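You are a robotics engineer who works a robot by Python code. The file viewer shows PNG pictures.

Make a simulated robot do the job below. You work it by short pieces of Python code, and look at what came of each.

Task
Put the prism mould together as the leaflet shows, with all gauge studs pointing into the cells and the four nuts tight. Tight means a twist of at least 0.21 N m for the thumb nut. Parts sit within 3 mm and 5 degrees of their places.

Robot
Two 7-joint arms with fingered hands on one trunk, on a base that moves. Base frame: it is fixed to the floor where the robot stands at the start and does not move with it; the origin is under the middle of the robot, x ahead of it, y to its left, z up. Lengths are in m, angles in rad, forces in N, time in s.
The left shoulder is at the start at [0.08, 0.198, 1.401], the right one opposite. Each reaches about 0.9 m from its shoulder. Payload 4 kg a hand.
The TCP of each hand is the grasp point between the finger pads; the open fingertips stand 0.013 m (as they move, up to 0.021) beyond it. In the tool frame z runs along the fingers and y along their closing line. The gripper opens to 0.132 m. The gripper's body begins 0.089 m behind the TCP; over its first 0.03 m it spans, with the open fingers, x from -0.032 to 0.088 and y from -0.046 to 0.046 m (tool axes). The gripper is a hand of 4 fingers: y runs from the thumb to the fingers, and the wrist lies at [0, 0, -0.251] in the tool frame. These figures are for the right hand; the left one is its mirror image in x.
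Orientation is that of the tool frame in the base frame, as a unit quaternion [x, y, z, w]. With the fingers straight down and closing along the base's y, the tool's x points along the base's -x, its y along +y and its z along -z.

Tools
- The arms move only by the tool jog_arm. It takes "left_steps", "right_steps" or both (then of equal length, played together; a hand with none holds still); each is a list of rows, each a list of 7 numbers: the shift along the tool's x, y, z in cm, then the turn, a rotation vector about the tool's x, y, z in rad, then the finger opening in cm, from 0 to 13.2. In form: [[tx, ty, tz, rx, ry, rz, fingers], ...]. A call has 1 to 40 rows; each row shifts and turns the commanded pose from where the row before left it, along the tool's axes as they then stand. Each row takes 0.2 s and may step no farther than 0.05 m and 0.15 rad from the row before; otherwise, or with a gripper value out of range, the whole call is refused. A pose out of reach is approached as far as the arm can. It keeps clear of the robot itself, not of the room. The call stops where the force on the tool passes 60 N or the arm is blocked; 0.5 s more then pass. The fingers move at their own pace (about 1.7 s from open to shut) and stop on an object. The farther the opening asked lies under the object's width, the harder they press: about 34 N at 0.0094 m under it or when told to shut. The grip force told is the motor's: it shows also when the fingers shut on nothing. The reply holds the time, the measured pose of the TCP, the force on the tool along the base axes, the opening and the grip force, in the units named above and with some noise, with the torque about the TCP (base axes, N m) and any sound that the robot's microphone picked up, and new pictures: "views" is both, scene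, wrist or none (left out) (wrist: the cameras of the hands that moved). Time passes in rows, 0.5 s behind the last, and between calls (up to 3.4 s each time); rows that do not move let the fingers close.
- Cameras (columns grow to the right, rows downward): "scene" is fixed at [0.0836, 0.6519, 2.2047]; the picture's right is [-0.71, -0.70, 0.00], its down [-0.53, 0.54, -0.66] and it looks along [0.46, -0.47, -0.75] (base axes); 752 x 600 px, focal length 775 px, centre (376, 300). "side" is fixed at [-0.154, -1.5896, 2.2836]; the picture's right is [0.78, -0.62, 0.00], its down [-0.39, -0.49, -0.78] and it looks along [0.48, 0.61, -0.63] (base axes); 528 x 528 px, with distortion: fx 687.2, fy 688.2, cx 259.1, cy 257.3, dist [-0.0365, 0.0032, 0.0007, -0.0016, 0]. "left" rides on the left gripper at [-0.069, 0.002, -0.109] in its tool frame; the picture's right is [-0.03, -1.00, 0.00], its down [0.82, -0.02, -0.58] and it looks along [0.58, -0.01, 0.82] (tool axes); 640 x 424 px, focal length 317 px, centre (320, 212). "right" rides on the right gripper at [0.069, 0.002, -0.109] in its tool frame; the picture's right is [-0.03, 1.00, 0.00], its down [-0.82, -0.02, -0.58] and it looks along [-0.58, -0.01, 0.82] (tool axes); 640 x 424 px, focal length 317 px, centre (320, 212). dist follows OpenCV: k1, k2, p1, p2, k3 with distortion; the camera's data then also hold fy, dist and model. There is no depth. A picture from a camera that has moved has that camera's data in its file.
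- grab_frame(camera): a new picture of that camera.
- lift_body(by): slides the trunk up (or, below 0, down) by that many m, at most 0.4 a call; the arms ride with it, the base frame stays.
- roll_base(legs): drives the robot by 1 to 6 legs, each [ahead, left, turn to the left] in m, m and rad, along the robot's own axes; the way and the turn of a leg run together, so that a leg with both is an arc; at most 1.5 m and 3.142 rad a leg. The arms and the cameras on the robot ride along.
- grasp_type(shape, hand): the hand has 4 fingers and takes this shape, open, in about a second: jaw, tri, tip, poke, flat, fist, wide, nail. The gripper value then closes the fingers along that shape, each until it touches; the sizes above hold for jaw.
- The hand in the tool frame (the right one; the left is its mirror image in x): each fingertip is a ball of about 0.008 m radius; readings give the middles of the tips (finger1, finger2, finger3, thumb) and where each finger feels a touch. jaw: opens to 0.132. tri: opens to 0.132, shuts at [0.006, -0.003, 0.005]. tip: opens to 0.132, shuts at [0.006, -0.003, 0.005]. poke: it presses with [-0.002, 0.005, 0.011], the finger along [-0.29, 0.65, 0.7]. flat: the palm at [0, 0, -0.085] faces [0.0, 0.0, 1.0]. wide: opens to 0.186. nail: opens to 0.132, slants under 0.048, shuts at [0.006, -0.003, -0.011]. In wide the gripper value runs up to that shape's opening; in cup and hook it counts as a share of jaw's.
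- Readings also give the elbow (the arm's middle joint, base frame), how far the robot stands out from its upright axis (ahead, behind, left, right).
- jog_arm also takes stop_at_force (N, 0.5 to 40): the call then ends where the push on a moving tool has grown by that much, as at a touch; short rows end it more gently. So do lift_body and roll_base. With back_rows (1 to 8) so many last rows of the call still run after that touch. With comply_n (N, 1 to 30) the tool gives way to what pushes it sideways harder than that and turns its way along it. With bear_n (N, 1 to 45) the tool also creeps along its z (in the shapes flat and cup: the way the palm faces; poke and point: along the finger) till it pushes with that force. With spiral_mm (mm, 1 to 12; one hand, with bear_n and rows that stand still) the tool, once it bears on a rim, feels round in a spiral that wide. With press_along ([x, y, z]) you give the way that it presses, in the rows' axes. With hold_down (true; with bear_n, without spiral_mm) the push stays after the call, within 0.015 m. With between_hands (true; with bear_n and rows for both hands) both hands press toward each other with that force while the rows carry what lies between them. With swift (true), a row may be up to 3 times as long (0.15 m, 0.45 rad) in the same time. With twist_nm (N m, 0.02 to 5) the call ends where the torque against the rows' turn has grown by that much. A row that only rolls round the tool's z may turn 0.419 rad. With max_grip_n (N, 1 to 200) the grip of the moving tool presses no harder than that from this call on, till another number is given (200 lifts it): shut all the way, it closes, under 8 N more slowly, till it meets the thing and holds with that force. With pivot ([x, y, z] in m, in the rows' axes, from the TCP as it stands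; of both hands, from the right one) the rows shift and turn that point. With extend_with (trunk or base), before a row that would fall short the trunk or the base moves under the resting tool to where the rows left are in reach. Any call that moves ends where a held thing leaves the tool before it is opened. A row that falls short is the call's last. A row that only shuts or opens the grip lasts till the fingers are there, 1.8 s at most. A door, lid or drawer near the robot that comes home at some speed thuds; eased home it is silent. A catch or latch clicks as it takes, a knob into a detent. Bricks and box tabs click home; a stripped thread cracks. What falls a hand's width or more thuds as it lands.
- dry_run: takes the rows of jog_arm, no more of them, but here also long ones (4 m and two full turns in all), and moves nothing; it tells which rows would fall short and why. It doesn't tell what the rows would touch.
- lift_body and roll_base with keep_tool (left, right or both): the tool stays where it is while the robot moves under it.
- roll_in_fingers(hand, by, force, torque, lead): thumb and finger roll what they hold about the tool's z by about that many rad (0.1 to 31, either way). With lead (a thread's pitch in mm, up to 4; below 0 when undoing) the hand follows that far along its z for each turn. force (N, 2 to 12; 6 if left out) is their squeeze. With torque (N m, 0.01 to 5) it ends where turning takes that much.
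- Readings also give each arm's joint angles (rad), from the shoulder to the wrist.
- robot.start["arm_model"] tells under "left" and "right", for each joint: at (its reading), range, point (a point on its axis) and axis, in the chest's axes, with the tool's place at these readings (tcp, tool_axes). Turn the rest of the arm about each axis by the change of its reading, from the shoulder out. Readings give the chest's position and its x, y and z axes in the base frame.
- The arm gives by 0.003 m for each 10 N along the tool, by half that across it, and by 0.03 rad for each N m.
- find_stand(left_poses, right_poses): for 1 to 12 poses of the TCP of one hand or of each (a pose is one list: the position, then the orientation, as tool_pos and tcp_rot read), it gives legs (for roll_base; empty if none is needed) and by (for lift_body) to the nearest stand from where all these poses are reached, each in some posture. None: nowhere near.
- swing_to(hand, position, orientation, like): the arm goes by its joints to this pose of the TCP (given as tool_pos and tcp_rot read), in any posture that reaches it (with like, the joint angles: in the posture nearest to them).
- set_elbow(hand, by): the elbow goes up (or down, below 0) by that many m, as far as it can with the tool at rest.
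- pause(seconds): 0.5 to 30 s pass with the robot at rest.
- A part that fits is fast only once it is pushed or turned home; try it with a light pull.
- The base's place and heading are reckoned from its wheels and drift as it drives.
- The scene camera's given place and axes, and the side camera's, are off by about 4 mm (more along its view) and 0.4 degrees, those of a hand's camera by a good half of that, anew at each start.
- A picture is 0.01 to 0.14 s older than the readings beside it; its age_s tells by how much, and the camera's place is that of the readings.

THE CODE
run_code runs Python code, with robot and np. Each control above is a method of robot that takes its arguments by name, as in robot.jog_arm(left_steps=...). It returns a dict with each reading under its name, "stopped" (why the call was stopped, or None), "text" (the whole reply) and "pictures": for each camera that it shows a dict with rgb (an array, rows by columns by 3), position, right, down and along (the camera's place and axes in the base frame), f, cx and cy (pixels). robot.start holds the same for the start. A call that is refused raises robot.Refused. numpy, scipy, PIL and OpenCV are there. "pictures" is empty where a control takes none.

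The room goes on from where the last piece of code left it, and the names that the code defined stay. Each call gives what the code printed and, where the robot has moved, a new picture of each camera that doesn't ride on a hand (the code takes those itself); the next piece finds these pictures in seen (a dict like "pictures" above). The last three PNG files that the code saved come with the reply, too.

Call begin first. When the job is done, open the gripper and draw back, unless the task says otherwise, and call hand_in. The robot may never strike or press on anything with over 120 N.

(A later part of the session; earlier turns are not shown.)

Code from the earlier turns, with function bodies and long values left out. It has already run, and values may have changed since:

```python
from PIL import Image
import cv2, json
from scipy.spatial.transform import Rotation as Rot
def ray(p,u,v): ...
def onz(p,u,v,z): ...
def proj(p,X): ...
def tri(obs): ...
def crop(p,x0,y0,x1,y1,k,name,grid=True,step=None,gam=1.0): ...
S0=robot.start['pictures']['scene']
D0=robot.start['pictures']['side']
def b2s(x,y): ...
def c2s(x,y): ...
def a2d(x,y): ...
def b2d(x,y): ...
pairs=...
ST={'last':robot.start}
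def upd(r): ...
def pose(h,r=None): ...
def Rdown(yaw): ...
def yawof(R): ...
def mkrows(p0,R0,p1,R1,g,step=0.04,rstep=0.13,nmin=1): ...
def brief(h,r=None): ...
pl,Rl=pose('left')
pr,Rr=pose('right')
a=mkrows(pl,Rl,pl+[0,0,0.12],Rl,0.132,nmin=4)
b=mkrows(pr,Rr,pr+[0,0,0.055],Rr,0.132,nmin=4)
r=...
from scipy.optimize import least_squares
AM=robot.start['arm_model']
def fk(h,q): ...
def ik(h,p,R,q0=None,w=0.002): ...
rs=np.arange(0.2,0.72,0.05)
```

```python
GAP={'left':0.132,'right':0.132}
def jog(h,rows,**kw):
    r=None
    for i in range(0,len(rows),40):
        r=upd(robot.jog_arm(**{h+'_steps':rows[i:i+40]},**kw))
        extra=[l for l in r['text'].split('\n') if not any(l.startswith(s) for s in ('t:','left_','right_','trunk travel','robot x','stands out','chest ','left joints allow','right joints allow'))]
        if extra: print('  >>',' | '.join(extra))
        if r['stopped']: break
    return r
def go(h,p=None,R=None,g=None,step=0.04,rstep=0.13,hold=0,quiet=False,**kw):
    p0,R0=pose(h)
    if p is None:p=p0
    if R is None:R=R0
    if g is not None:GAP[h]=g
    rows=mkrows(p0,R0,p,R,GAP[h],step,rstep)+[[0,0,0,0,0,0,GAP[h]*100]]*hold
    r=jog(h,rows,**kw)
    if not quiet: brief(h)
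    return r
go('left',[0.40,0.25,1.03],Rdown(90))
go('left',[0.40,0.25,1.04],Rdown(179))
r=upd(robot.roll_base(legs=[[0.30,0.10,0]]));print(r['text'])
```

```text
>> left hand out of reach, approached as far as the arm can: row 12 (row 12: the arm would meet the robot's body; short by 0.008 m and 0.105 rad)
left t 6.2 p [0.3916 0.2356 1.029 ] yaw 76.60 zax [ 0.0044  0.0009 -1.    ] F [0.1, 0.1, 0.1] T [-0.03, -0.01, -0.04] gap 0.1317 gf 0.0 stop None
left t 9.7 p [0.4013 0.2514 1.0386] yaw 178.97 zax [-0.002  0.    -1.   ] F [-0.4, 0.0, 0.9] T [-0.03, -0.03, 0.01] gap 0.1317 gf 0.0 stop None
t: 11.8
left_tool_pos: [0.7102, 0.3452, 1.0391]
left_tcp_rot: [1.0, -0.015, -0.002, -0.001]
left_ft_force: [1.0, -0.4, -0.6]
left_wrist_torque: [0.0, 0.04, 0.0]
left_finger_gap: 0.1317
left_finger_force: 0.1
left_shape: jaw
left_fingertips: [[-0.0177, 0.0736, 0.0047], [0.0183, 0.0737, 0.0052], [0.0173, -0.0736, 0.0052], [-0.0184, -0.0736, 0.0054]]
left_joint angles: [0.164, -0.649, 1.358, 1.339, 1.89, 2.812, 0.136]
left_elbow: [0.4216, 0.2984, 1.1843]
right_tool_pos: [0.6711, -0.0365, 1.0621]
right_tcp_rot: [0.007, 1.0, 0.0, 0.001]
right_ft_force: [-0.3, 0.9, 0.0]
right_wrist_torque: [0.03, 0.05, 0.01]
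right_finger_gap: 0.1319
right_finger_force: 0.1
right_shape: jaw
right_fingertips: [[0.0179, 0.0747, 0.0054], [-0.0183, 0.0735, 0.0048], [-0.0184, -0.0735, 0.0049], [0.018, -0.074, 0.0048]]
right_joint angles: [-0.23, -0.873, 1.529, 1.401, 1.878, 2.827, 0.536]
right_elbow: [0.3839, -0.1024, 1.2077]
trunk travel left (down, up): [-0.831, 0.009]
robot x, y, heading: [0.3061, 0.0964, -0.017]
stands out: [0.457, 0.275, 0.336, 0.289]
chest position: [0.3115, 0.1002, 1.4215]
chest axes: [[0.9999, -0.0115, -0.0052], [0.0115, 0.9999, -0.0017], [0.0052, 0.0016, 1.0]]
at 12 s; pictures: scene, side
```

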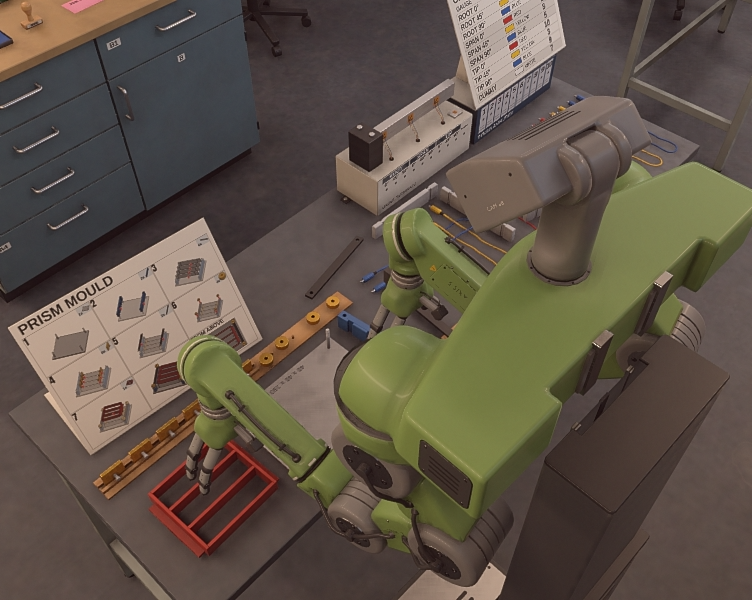

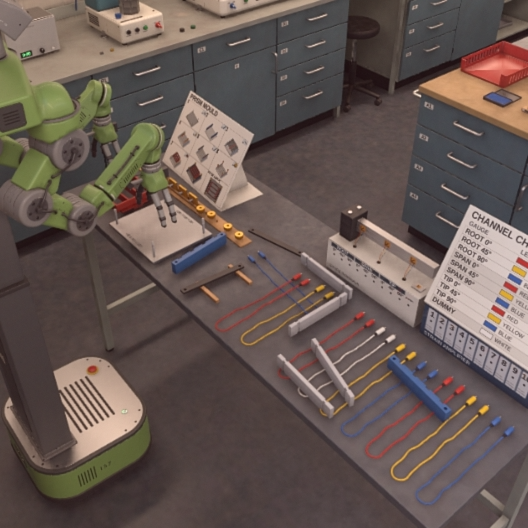

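```python
r=upd(robot.pause(seconds=1.5));brief('left');brief('right');print(r['chest position'],r['chest axes'])
def grab(c):
    r=robot.grab_frame(camera=c); return r['pictures'][c]
r=robot.grab_frame(camera='left');print(r.keys());print(r['text'])
L=r['pictures']['left'];Rp=grab('right')
crop(L,0,0,640,424,2,'a.png');crop(Rp,0,0,640,424,2,'b.png')
for k,(a,b) in {'BL':((90.5,455),(162,161)),'BR':((262,338.5),(221,211)),'TR':((203.5,217.5),(254,135)),'TL':((8,327),(191,91))}.items(): print(k,tri([(S0,*a),(D0,*b)]))
```

```text
left t 13.3 p [0.7062 0.343  1.0392] yaw 178.28 zax [-0.002  0.002 -1.   ] F [0.3, 0.1, 0.3] T [0.0, 0.01, -0.01] gap 0.1317 gf 0.1 stop None
right t 13.3 p [ 0.6687 -0.0377  1.0619] yaw -0.80 zax [ 0.002  0.002 -1.   ] F [0.3, 0.6, 0.0] T [-0.02, -0.01, -0.01] gap 0.1319 gf 0.1 stop None
[0.3064, 0.0971, 1.4224] [[0.9999, -0.0115, -0.0013], [0.0115, 0.9999, -0.0003], [0.0013, 0.0002, 1.0]]
dict_keys(['stopped', 'text', 'taken', 'pictures'])
taken
BL (array([1.0164, 0.4932, 0.8598]), [0.005610996344161958, 0.005610996344161994])
BR (array([0.9991, 0.0709, 0.8594]), [0.006314133576684201, 0.006314133576684412])
TR (array([1.1462, 0.0646, 1.1197]), [0.007152103202344906, 0.007152103202344877])
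TL (array([1.1689, 0.4858, 1.1182]), [0.0058664247198761624, 0.0058664247198759074])
at 13 s; pictures: scene, side, a.png, b.png
```

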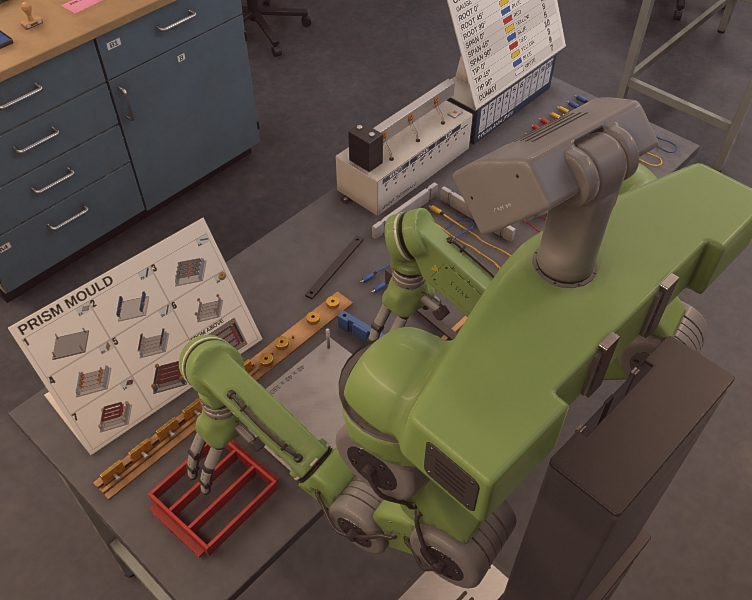

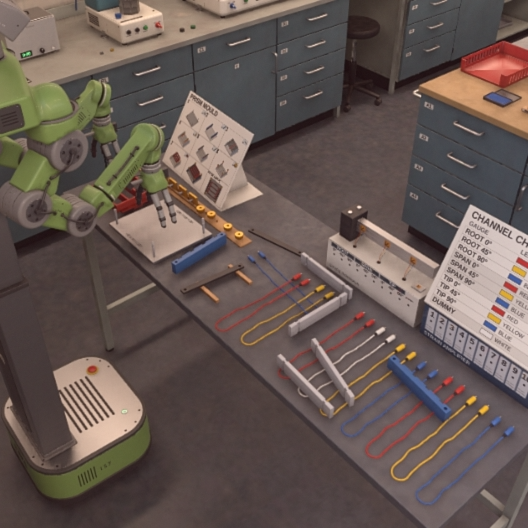

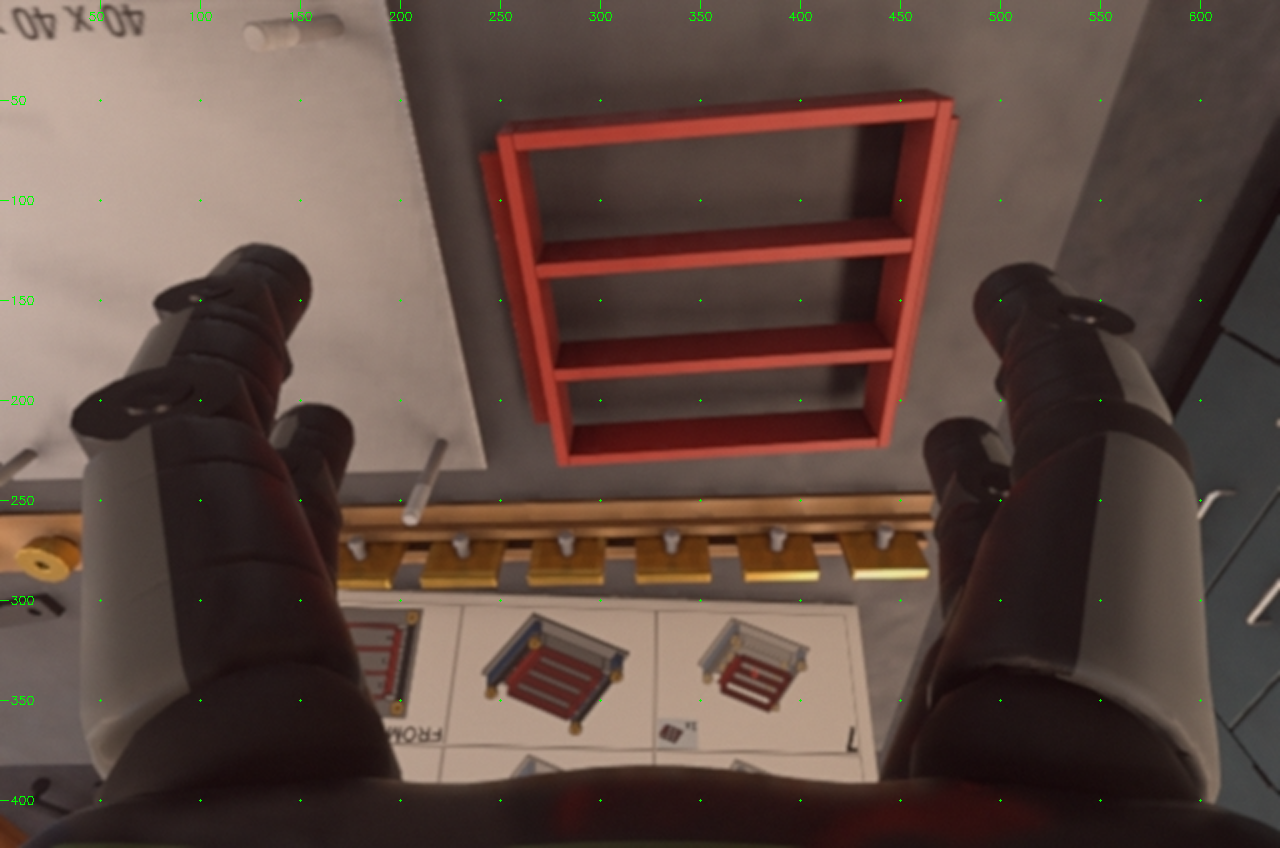

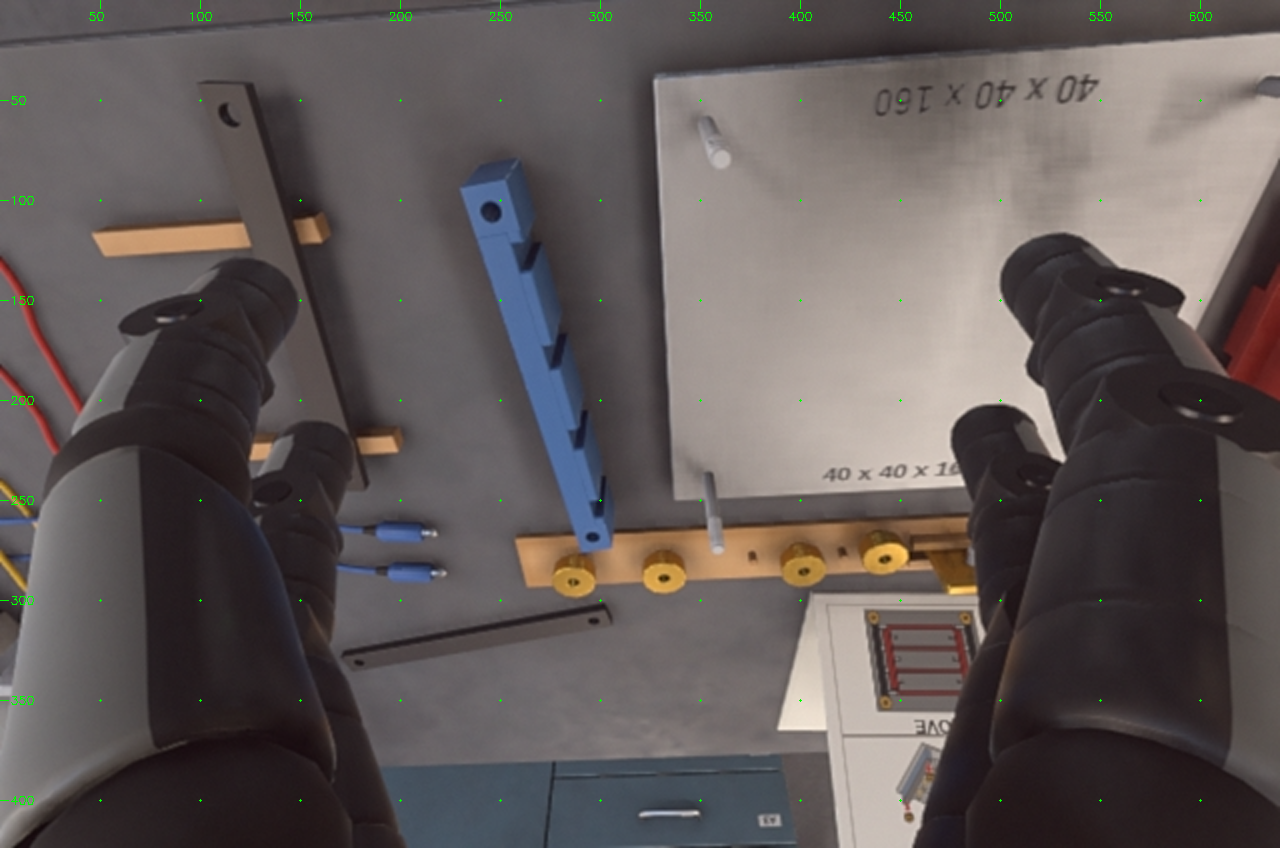

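```python
def Rp_(yaw,pitch): # pitch: fingers tip forward (+x) by that many degrees
    return Rot.from_euler('y',-pitch,degrees=True)*Rdown(yaw)
BL=np.array([1.0164,0.4932,0.8598]);BR=np.array([0.9991,0.0709,0.8594]);TL=np.array([1.166,0.487,1.119])
def rect(p,O,U,V,w,h):
    uu,vv=np.meshgrid(np.linspace(0,1,w),np.linspace(0,1,h))
    X=O+uu[...,None]*U+vv[...,None]*V
    m=proj(p,X.reshape(-1,3)).reshape(h,w,2).astype(np.float32)
    return cv2.remap(p['rgb'],m[...,0],m[...,1],cv2.INTER_CUBIC)
go('left',[0.85,0.36,1.08],Rp_(180,20))
go('left',[0.98,0.35,1.05],Rp_(180,30),hold=3)
L1=grab('left');Image.fromarray(rect(L1,TL,BR-BL,BL-TL,1680,1200)).save('a.png')
go('left',[0.98,0.21,1.05],Rp_(180,30),hold=3)
L2=grab('left');Image.fromarray(rect(L2,TL,BR-BL,BL-TL,1680,1200)).save('b.png')
```

```text
left t 14.6 p [0.8516 0.3631 1.0768] yaw -179.96 zax [ 0.3352 -0.0039 -0.9421] F [0.5, 0.0, -0.4] T [0.02, 0.0, 0.01] gap 0.1317 gf 0.0 stop None
left t 16.2 p [0.98   0.3471 1.0534] yaw 179.67 zax [ 0.5057  0.0028 -0.8627] F [0.1, 0.3, 0.1] T [0.0, 0.02, 0.05] gap 0.1317 gf 0.0 stop None
left t 17.7 p [0.9805 0.2106 1.0499] yaw -179.87 zax [ 0.5003  0.0005 -0.8659] F [-0.1, -0.1, -0.8] T [-0.01, -0.03, -0.05] gap 0.1317 gf 0.0 stop None
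at 18 s; pictures: scene, side, a.png, b.png
```

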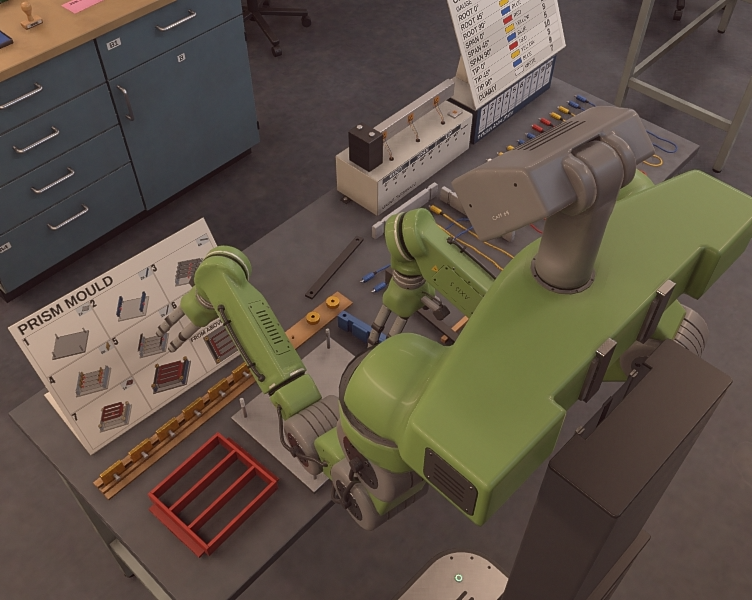

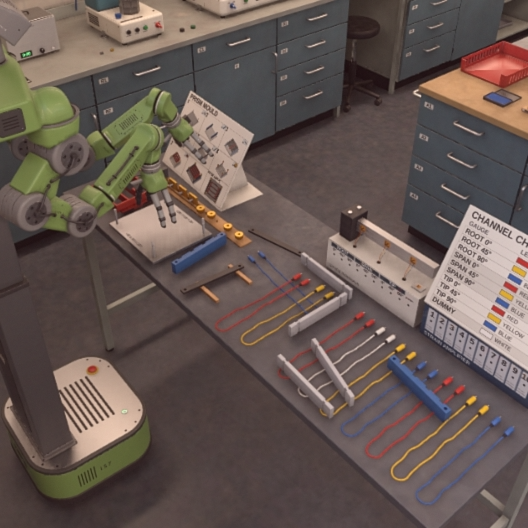

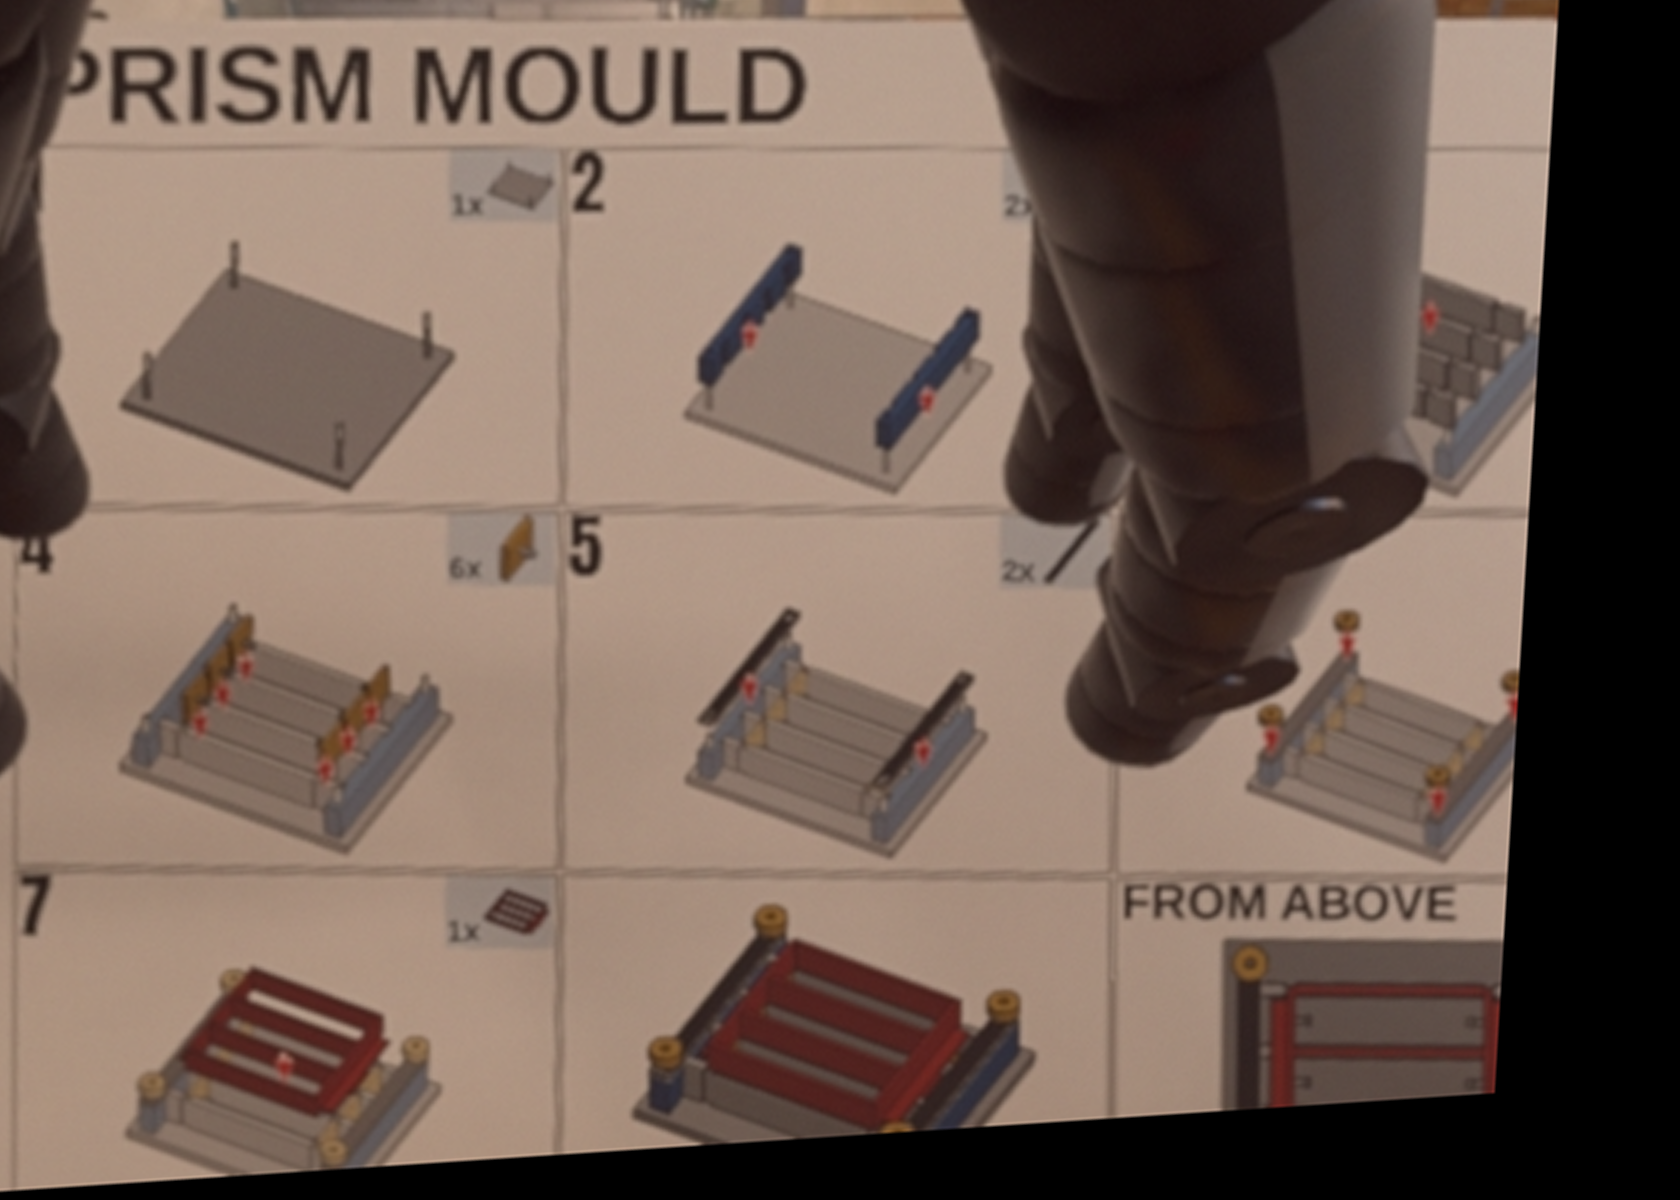

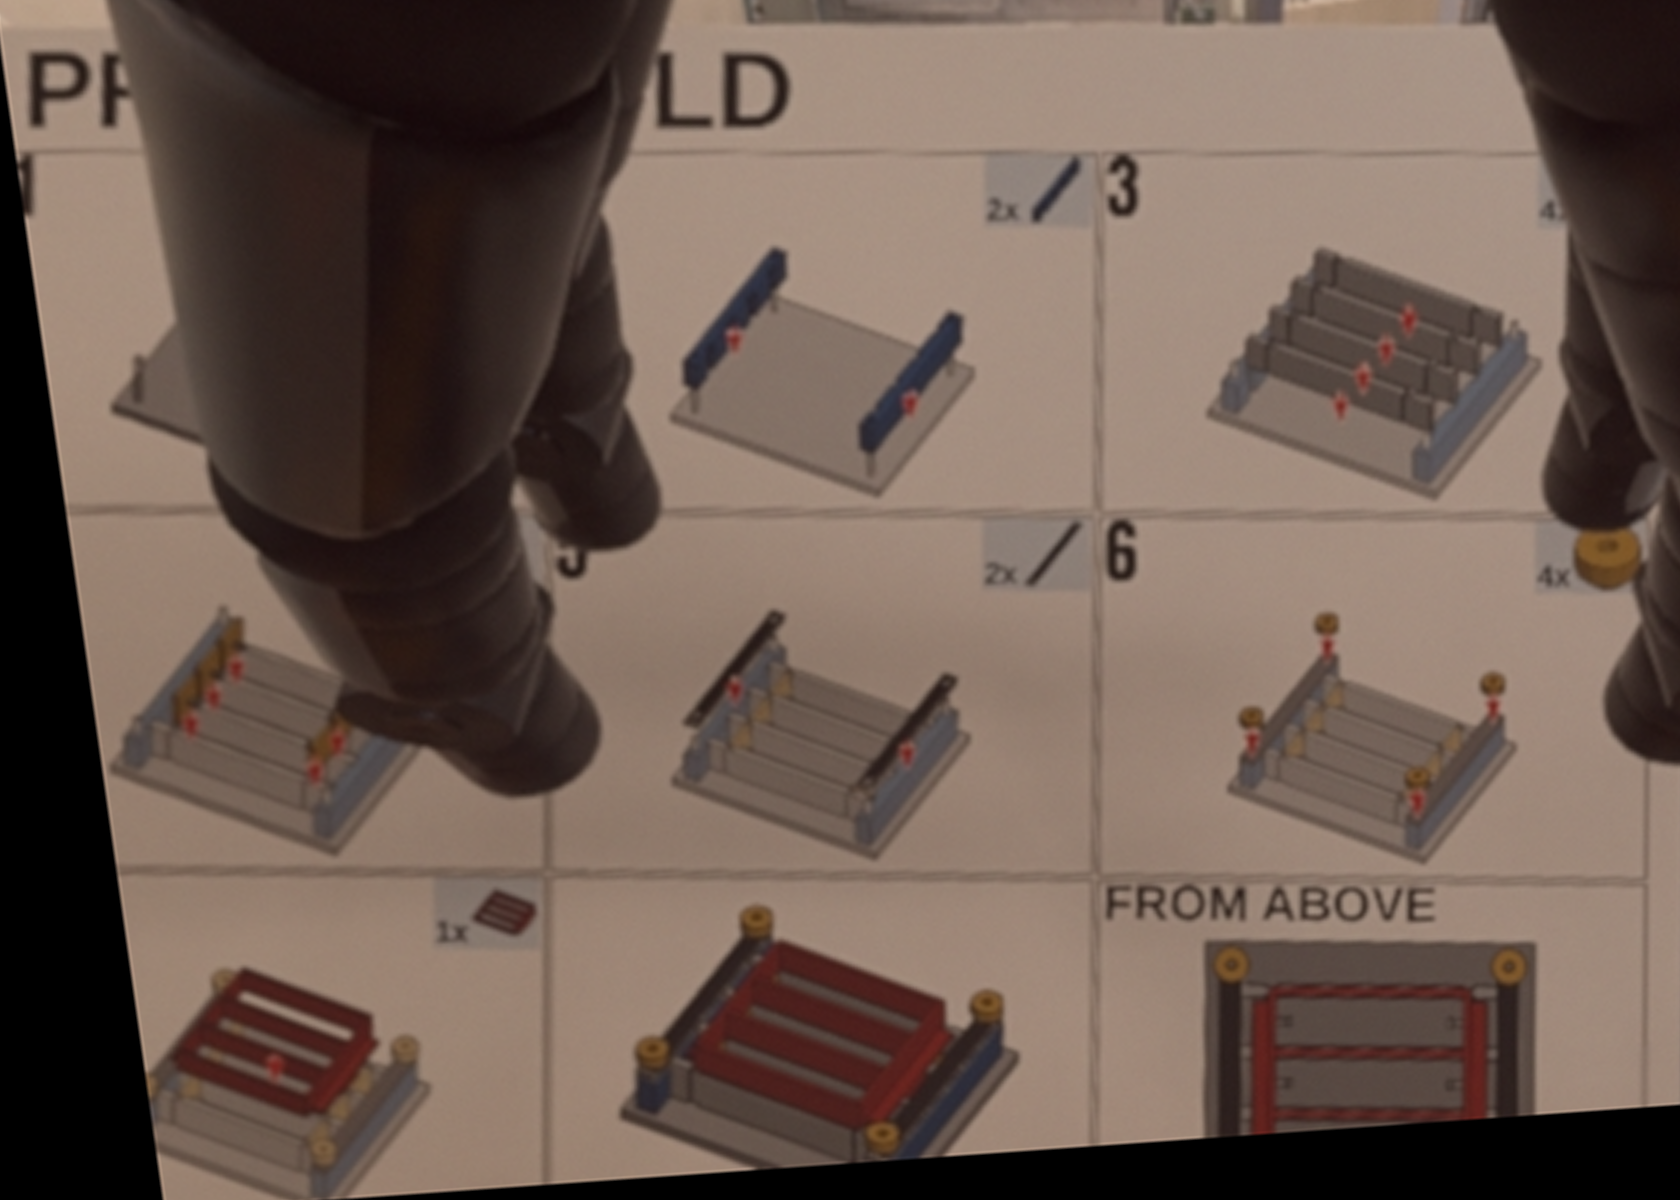

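```python
go('left',[0.80,0.40,1.07],Rp_(180,0),hold=3)
VR=[]
def view(h,lst=None):
    p=dict(grab(h));p['tool']=pose(h);p['hand']=h;p['q']=ST['last'][h+'_joint angles']
    if lst is not None: lst.append(p)
    return p
poses=[([0.76,-0.05,1.05],0,0),([0.80,-0.10,0.99],0,0),([0.78,-0.08,1.02],45,0),([0.78,-0.08,1.02],90,0),([0.82,-0.10,1.05],135,0),([0.80,-0.10,1.04],180,0),([0.80,-0.05,1.04],90,0),([0.80,-0.08,1.03],-45,0),([0.80,-0.08,1.03],-90,0),([0.80,0.02,1.00],-20,0),([0.78,0.10,1.05],0,0),([0.88,-0.05,1.0],0,0)]
for p,y,pt in poses:
    go('right',p,Rp_(y,pt),hold=5);view('right',VR)
def sheet(L,name,cols=3,k=1):
    ims=[(p['rgb'] if isinstance(p,dict) else p).copy() for p in L]
    for i,im in enumerate(ims): cv2.putText(im,str(i),(5,20),0,0.7,(0,255,0),2)
    while len(ims)%cols: ims.append(np.zeros_like(ims[0]))
    a=np.vstack([np.hstack(ims[i:i+cols]) for i in range(0,len(ims),cols)])
    if k!=1:a=cv2.resize(a,None,fx=k,fy=k,interpolation=cv2.INTER_CUBIC)
    Image.fromarray(a).save(name)
sheet(VR,'a.png')
```

```text
left t 19.7 p [0.8006 0.3976 1.0698] yaw 179.89 zax [ 0.002 -0.    -1.   ] F [0.3, -1.2, 0.1] T [0.01, 0.0, 0.06] gap 0.1317 gf 0.0 stop None
right t 22.1 p [ 0.7586 -0.0505  1.0511] yaw -0.23 zax [-0.    -0.002 -1.   ] F [0.7, -0.3, 0.4] T [0.01, -0.04, 0.0] gap 0.1319 gf 0.0 stop None
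right t 23.8 p [ 0.8029 -0.0978  0.9894] yaw 0.46 zax [ 0.004  0.002 -1.   ] F [0.6, 0.0, 0.7] T [-0.04, 0.0, 0.01] gap 0.1319 gf 0.0 stop None
right t 26.1 p [ 0.7787 -0.0816  1.0194] yaw 44.92 zax [ 0.0008 -0.0018 -1.    ] F [-0.8, -0.1, -0.4] T [0.01, 0.02, -0.01] gap 0.1319 gf 0.1 stop None
right t 28.6 p [ 0.7794 -0.0799  1.0218] yaw 89.84 zax [-0.0028  0.     -1.    ] F [0.1, 0.6, 1.0] T [-0.05, 0.02, -0.02] gap 0.1319 gf 0.1 stop None
right t 31.1 p [ 0.8179 -0.0989  1.0486] yaw 134.97 zax [-0.0011  0.0026 -1.    ] F [0.3, -1.5, -0.6] T [-0.04, 0.0, 0.0] gap 0.1319 gf 0.0 stop None
right t 33.6 p [ 0.8011 -0.1021  1.0398] yaw 179.89 zax [ 0.002 -0.002 -1.   ] F [0.3, 0.4, 0.3] T [-0.01, 0.01, -0.02] gap 0.1319 gf 0.1 stop None
right t 37.3 p [ 0.8008 -0.0482  1.0391] yaw 90.16 zax [ 0.     -0.0028 -1.    ] F [-0.5, -0.6, 0.1] T [0.01, -0.01, 0.03] gap 0.1319 gf 0.0 stop None
right t 42.2 p [ 0.799  -0.0806  1.0306] yaw -44.92 zax [-0.0045 -0.0003 -1.    ] F [0.2, 0.1, 0.2] T [0.0, 0.0, 0.02] gap 0.1319 gf 0.1 stop None
right t 44.7 p [ 0.8005 -0.0802  1.0297] yaw -89.84 zax [ 0.0028  0.0028 -1.    ] F [0.4, -0.4, 0.0] T [0.05, 0.02, -0.02] gap 0.1319 gf 0.0 stop None
right t 47.8 p [0.8011 0.0194 0.9999] yaw -20.15 zax [-0.0023 -0.0016 -1.    ] F [-0.7, 0.2, -1.1] T [0.03, -0.04, 0.03] gap 0.1319 gf 0.1 stop None
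right t 49.5 p [0.7768 0.1018 1.0477] yaw 0.23 zax [ 0.006 -0.002 -1.   ] F [0.0, -0.5, 0.0] T [-0.01, 0.01, 0.03] gap 0.1319 gf 0.0 stop None
right t 51.8 p [ 0.8822 -0.0557  1.    ] yaw -0.34 zax [ 0.     0.004 -1.   ] F [-0.2, 0.3, 0.2] T [-0.04, -0.03, 0.0] gap 0.1319 gf 0.0 stop None
at 52 s; pictures: scene, side, a.png
```

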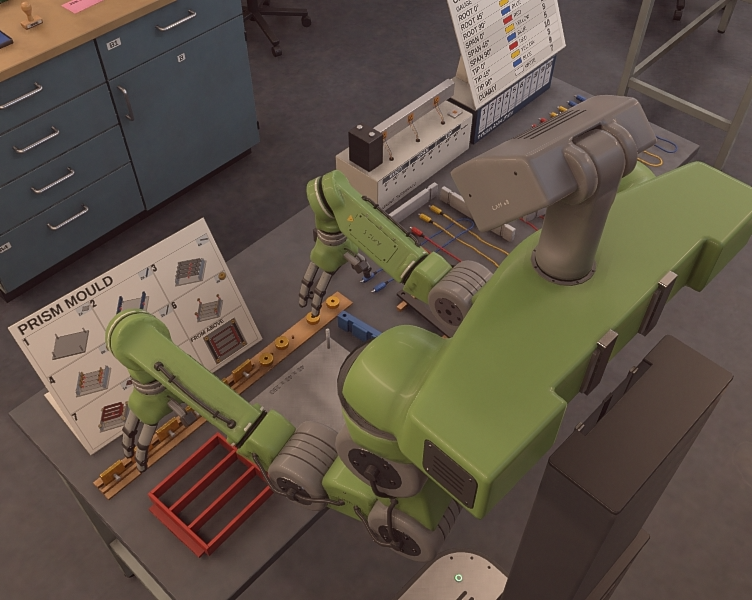

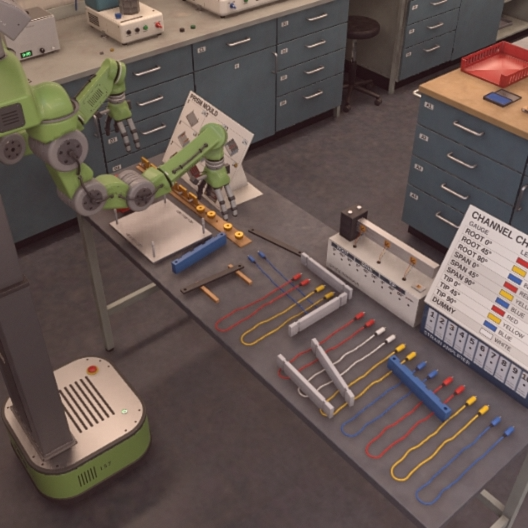

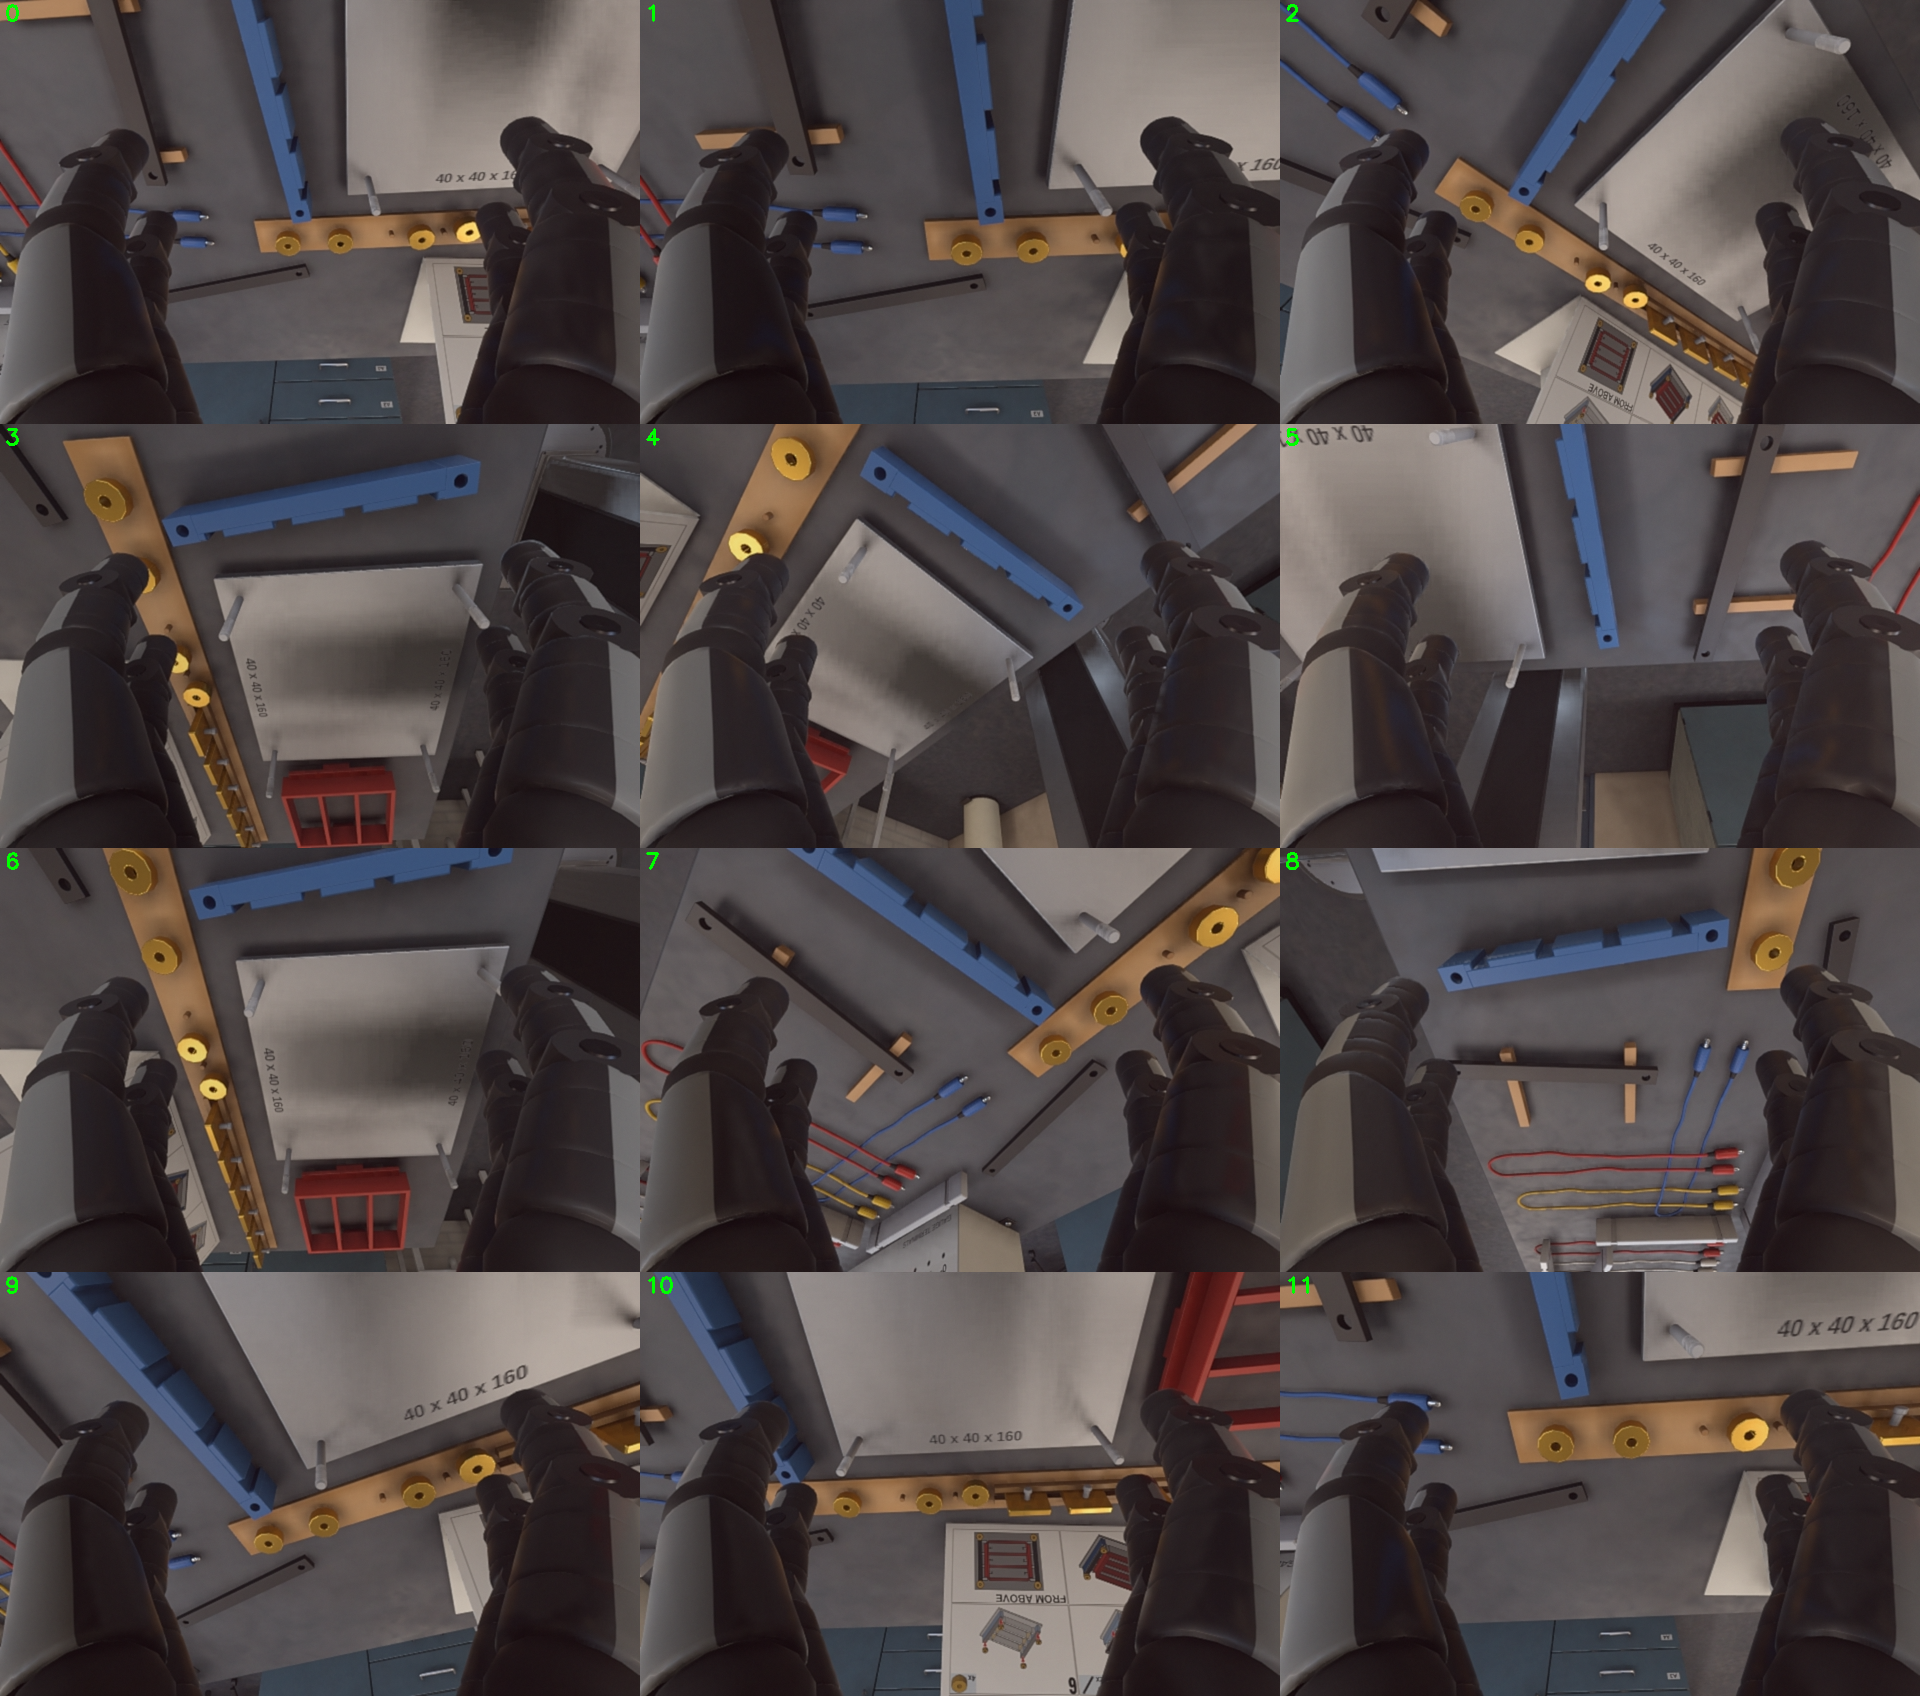

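```python
def blob(p,u,v,rad=10,ch=None,fr=0.5):
    im=p['rgb'].astype(np.float32); g=im.max(2) if ch is None else im[...,ch]
    k=8;x0=int(u)-rad;y0=int(v)-rad
    if x0<0 or y0<0 or x0+2*rad+1>640 or y0+2*rad+1>424: return None
    c=cv2.resize(g[y0:y0+2*rad+1,x0:x0+2*rad+1],None,fx=k,fy=k,interpolation=cv2.INTER_CUBIC)
    cy=int((v-y0+.5)*k);cx=int((u-x0+.5)*k)
    w=c[cy-2*k:cy+2*k,cx-2*k:cx+2*k];lo=np.percentile(w,20)
    hi=np.percentile(c,70);m=(c<lo+(hi-lo)*fr).astype(np.uint8)
    n,lab=cv2.connectedComponents(m);j=np.unravel_index(w.argmin(),w.shape);l=lab[cy-2*k+j[0],cx-2*k+j[1]]
    mm=(lab==l).astype(np.uint8)
    if mm[0].any() or mm[-1].any() or mm[:,0].any() or mm[:,-1].any(): return None
    ct=max(cv2.findContours(mm,0,1)[0],key=len);M=cv2.moments(cv2.convexHull(ct))
    return (x0+(M['m10']/M['m00']+.5)/k, y0+(M['m01']/M['m00']+.5)/k, np.sqrt(M['m00']/np.pi)/k)
OB={0:dict(bF=(300,212),n4=(288,245),n3=(340,243),n2=(422,239),n1=(469,232),b2a=(301,273)),
1:dict(bF=(350,212),n4=(326,253),n3=(393,250),b2a=(334,285)),
2:dict(bF=(243,191),n4=(195,208),n3=(249,241),n2=(318,283),n1=(355,299)),
3:dict(bF=(182,107),bN=(461,57),n4=(105,76),b2a=(42,85),n1=(197,273)),
4:dict(bF=(240,42),bN=(428,184),n3=(151,35),n2=(105,123)),
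5:dict(bN=(327,214)),
6:dict(bF=(209,54),n4=(130,24),n3=(159,108),n2=(192,202),n1=(213,241),b2a=(65,37)),
7:dict(bF=(397,162),n4=(416,204),n3=(470,162),n2=(577,79),b2a=(455,222),b2b=(352,322)),
8:dict(bF=(432,88),bN=(176,129),n4=(493,105),n3=(517,16),b2a=(565,88)),
9:dict(bF=(255,235),n4=(268,271),n3=(324,253),n2=(419,223),n1=(477,198),b2a=(304,292),b2b=(187,347)),
10:dict(bF=(146,202),n3=(207,234),n2=(289,231),n1=(335,223)),
11:dict(bF=(291,108),n4=(275,174),n3=(351,170),n2=(469,163),b2a=(295,222))}
obs=[];tiles=[]
for i,d in OB.items():
    for k,(u,v) in d.items():
        b=blob(VR[i],u,v,rad=10 if k[0]!='b' or k[1]!='2' else 8,fr=0.6)
        if b is None: print('none',i,k);continue
        obs.append((i,k,b[0],b[1]))
        t=crop(np.pad(VR[i]['rgb'],((20,20),(20,20),(0,0))),u-12+20,v-12+20,u+12+20,v+12+20,6,None,grid=False,gam=0.7);cv2.circle(t,(int((b[0]-u+12)*6),int((b[1]-v+12)*6)),int(b[2]*6),(255,0,0),1);tiles.append(t)
sheet(tiles,'a.png',cols=10)
def corr(p,c):
    q=dict(p);A=np.array([p['right'],p['down'],p['along']]).T
    U,_,Vt=np.linalg.svd(A);A=U@Vt
    q['position']=p['position']+A@c[:3];B=A@Rot.from_rotvec(c[3:6]).as_matrix()
    q['right'],q['down'],q['along']=B.T
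    if len(c)>6:q['f']=p['f']*(1+c[6])
    return q
names=sorted({o[1] for o in obs})
X0=np.array([tri([(VR[i],u,v) for i,k,u,v in obs if k==n])[0] for n in names])
def res(x,nc):
    c=np.zeros(7);c[:nc]=x[:nc];X=x[nc:].reshape(-1,3);C=[corr(p,c) for p in VR]
    return np.concatenate([proj(C[i],X[names.index(k)])[0]-(u,v) for i,k,u,v in obs])
for nc in (0,6,7):
    s=least_squares(res,np.r_[np.zeros(nc),X0.ravel()],args=(nc,),loss='soft_l1',f_scale=0.5)
    print(nc,s.x[:nc],np.sqrt(np.mean(s.fun**2)))
    if nc==6:
        print(dict(zip(names,s.x[nc:].reshape(-1,3).round(4).tolist())))
        e=s.fun.reshape(-1,2)
        for i in OB: print(i,[(k,*e[j].round(1).tolist()) for j,(ii,k,_,_) in enumerate(obs) if ii==i])
```

```text
none 4 bF
0 [] 1.553725762860325
6 [-0.0011 -0.0094  0.0178 -0.0022 -0.003   0.0041] 0.4932045039209504
{'b2a': [1.0039, -0.0889, 0.8419], 'b2b': [1.0477, -0.2834, 0.8432], 'bF': [0.8815, -0.0775, 0.8736], 'bN': [0.6823, -0.1043, 0.8721], 'n1': [0.9255, 0.1124, 0.8589], 'n2': [0.9356, 0.0599, 0.8584], 'n3': [0.939, -0.0344, 0.8577], 'n4': [0.9395, -0.0965, 0.8586]}
0 [('bF', -0.1, 0.5), ('n4', -0.1, 0.5), ('n3', 0.1, 0.4), ('n2', 0.0, 0.3), ('n1', 0.4, 0.4), ('b2a', -0.0, 0.2)]
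1 [('bF', 0.3, -0.3), ('n4', 0.2, -0.2), ('n3', 0.0, -0.1), ('b2a', 0.2, -0.0)]
2 [('bF', -0.2, 0.4), ('n4', -0.2, 0.3), ('n3', -0.4, 0.1), ('n2', -0.6, -0.2), ('n1', -0.3, 0.1)]
3 [('bF', -0.0, 0.2), ('bN', -0.5, -0.1), ('n4', 0.1, 0.3), ('b2a', -0.0, 0.3), ('n1', -0.0, -0.1)]
4 [('bN', 0.0, 0.7), ('n3', 0.2, 0.4), ('n2', 0.6, 0.3)]
5 [('bN', 1.2, -0.7)]
6 [('bF', -0.1, -1.0), ('n4', -0.0, -0.8), ('n3', -0.4, -0.8), ('n2', -0.0, -1.0), ('n1', 0.2, -0.7), ('b2a', -0.1, -0.5)]
7 [('bF', 0.6, -0.5), ('n4', 0.5, -0.3), ('n3', 1.0, -0.3), ('n2', 1.1, -0.4), ('b2a', 0.5, -0.2), ('b2b', -0.0, -0.0)]
8 [('bF', -1.4, 0.5), ('bN', -1.6, -0.0), ('n4', -1.1, 0.4), ('n3', -0.7, 0.2), ('b2a', -0.8, 0.3)]
9 [('bF', 0.6, -0.4), ('n4', 0.5, -0.3), ('n3', 1.0, -0.2), ('n2', 0.5, -0.1), ('n1', 0.8, -0.0), ('b2a', 0.5, -0.1), ('b2b', 0.0, 0.0)]
10 [('bF', -0.5, -0.4), ('n3', -0.1, -0.1), ('n2', -0.7, -0.3), ('n1', -0.7, -0.3)]
11 [('bF', 0.1, 0.4), ('n4', -0.1, 0.3), ('n3', -0.0, 0.8), ('n2', -0.4, 0.6), ('b2a', -0.1, 0.3)]
7 [-0.0012 -0.0109  0.023  -0.0012 -0.0028  0.0038 -0.01  ] 0.4882676414807808
at 52 s; pictures: a.png
```

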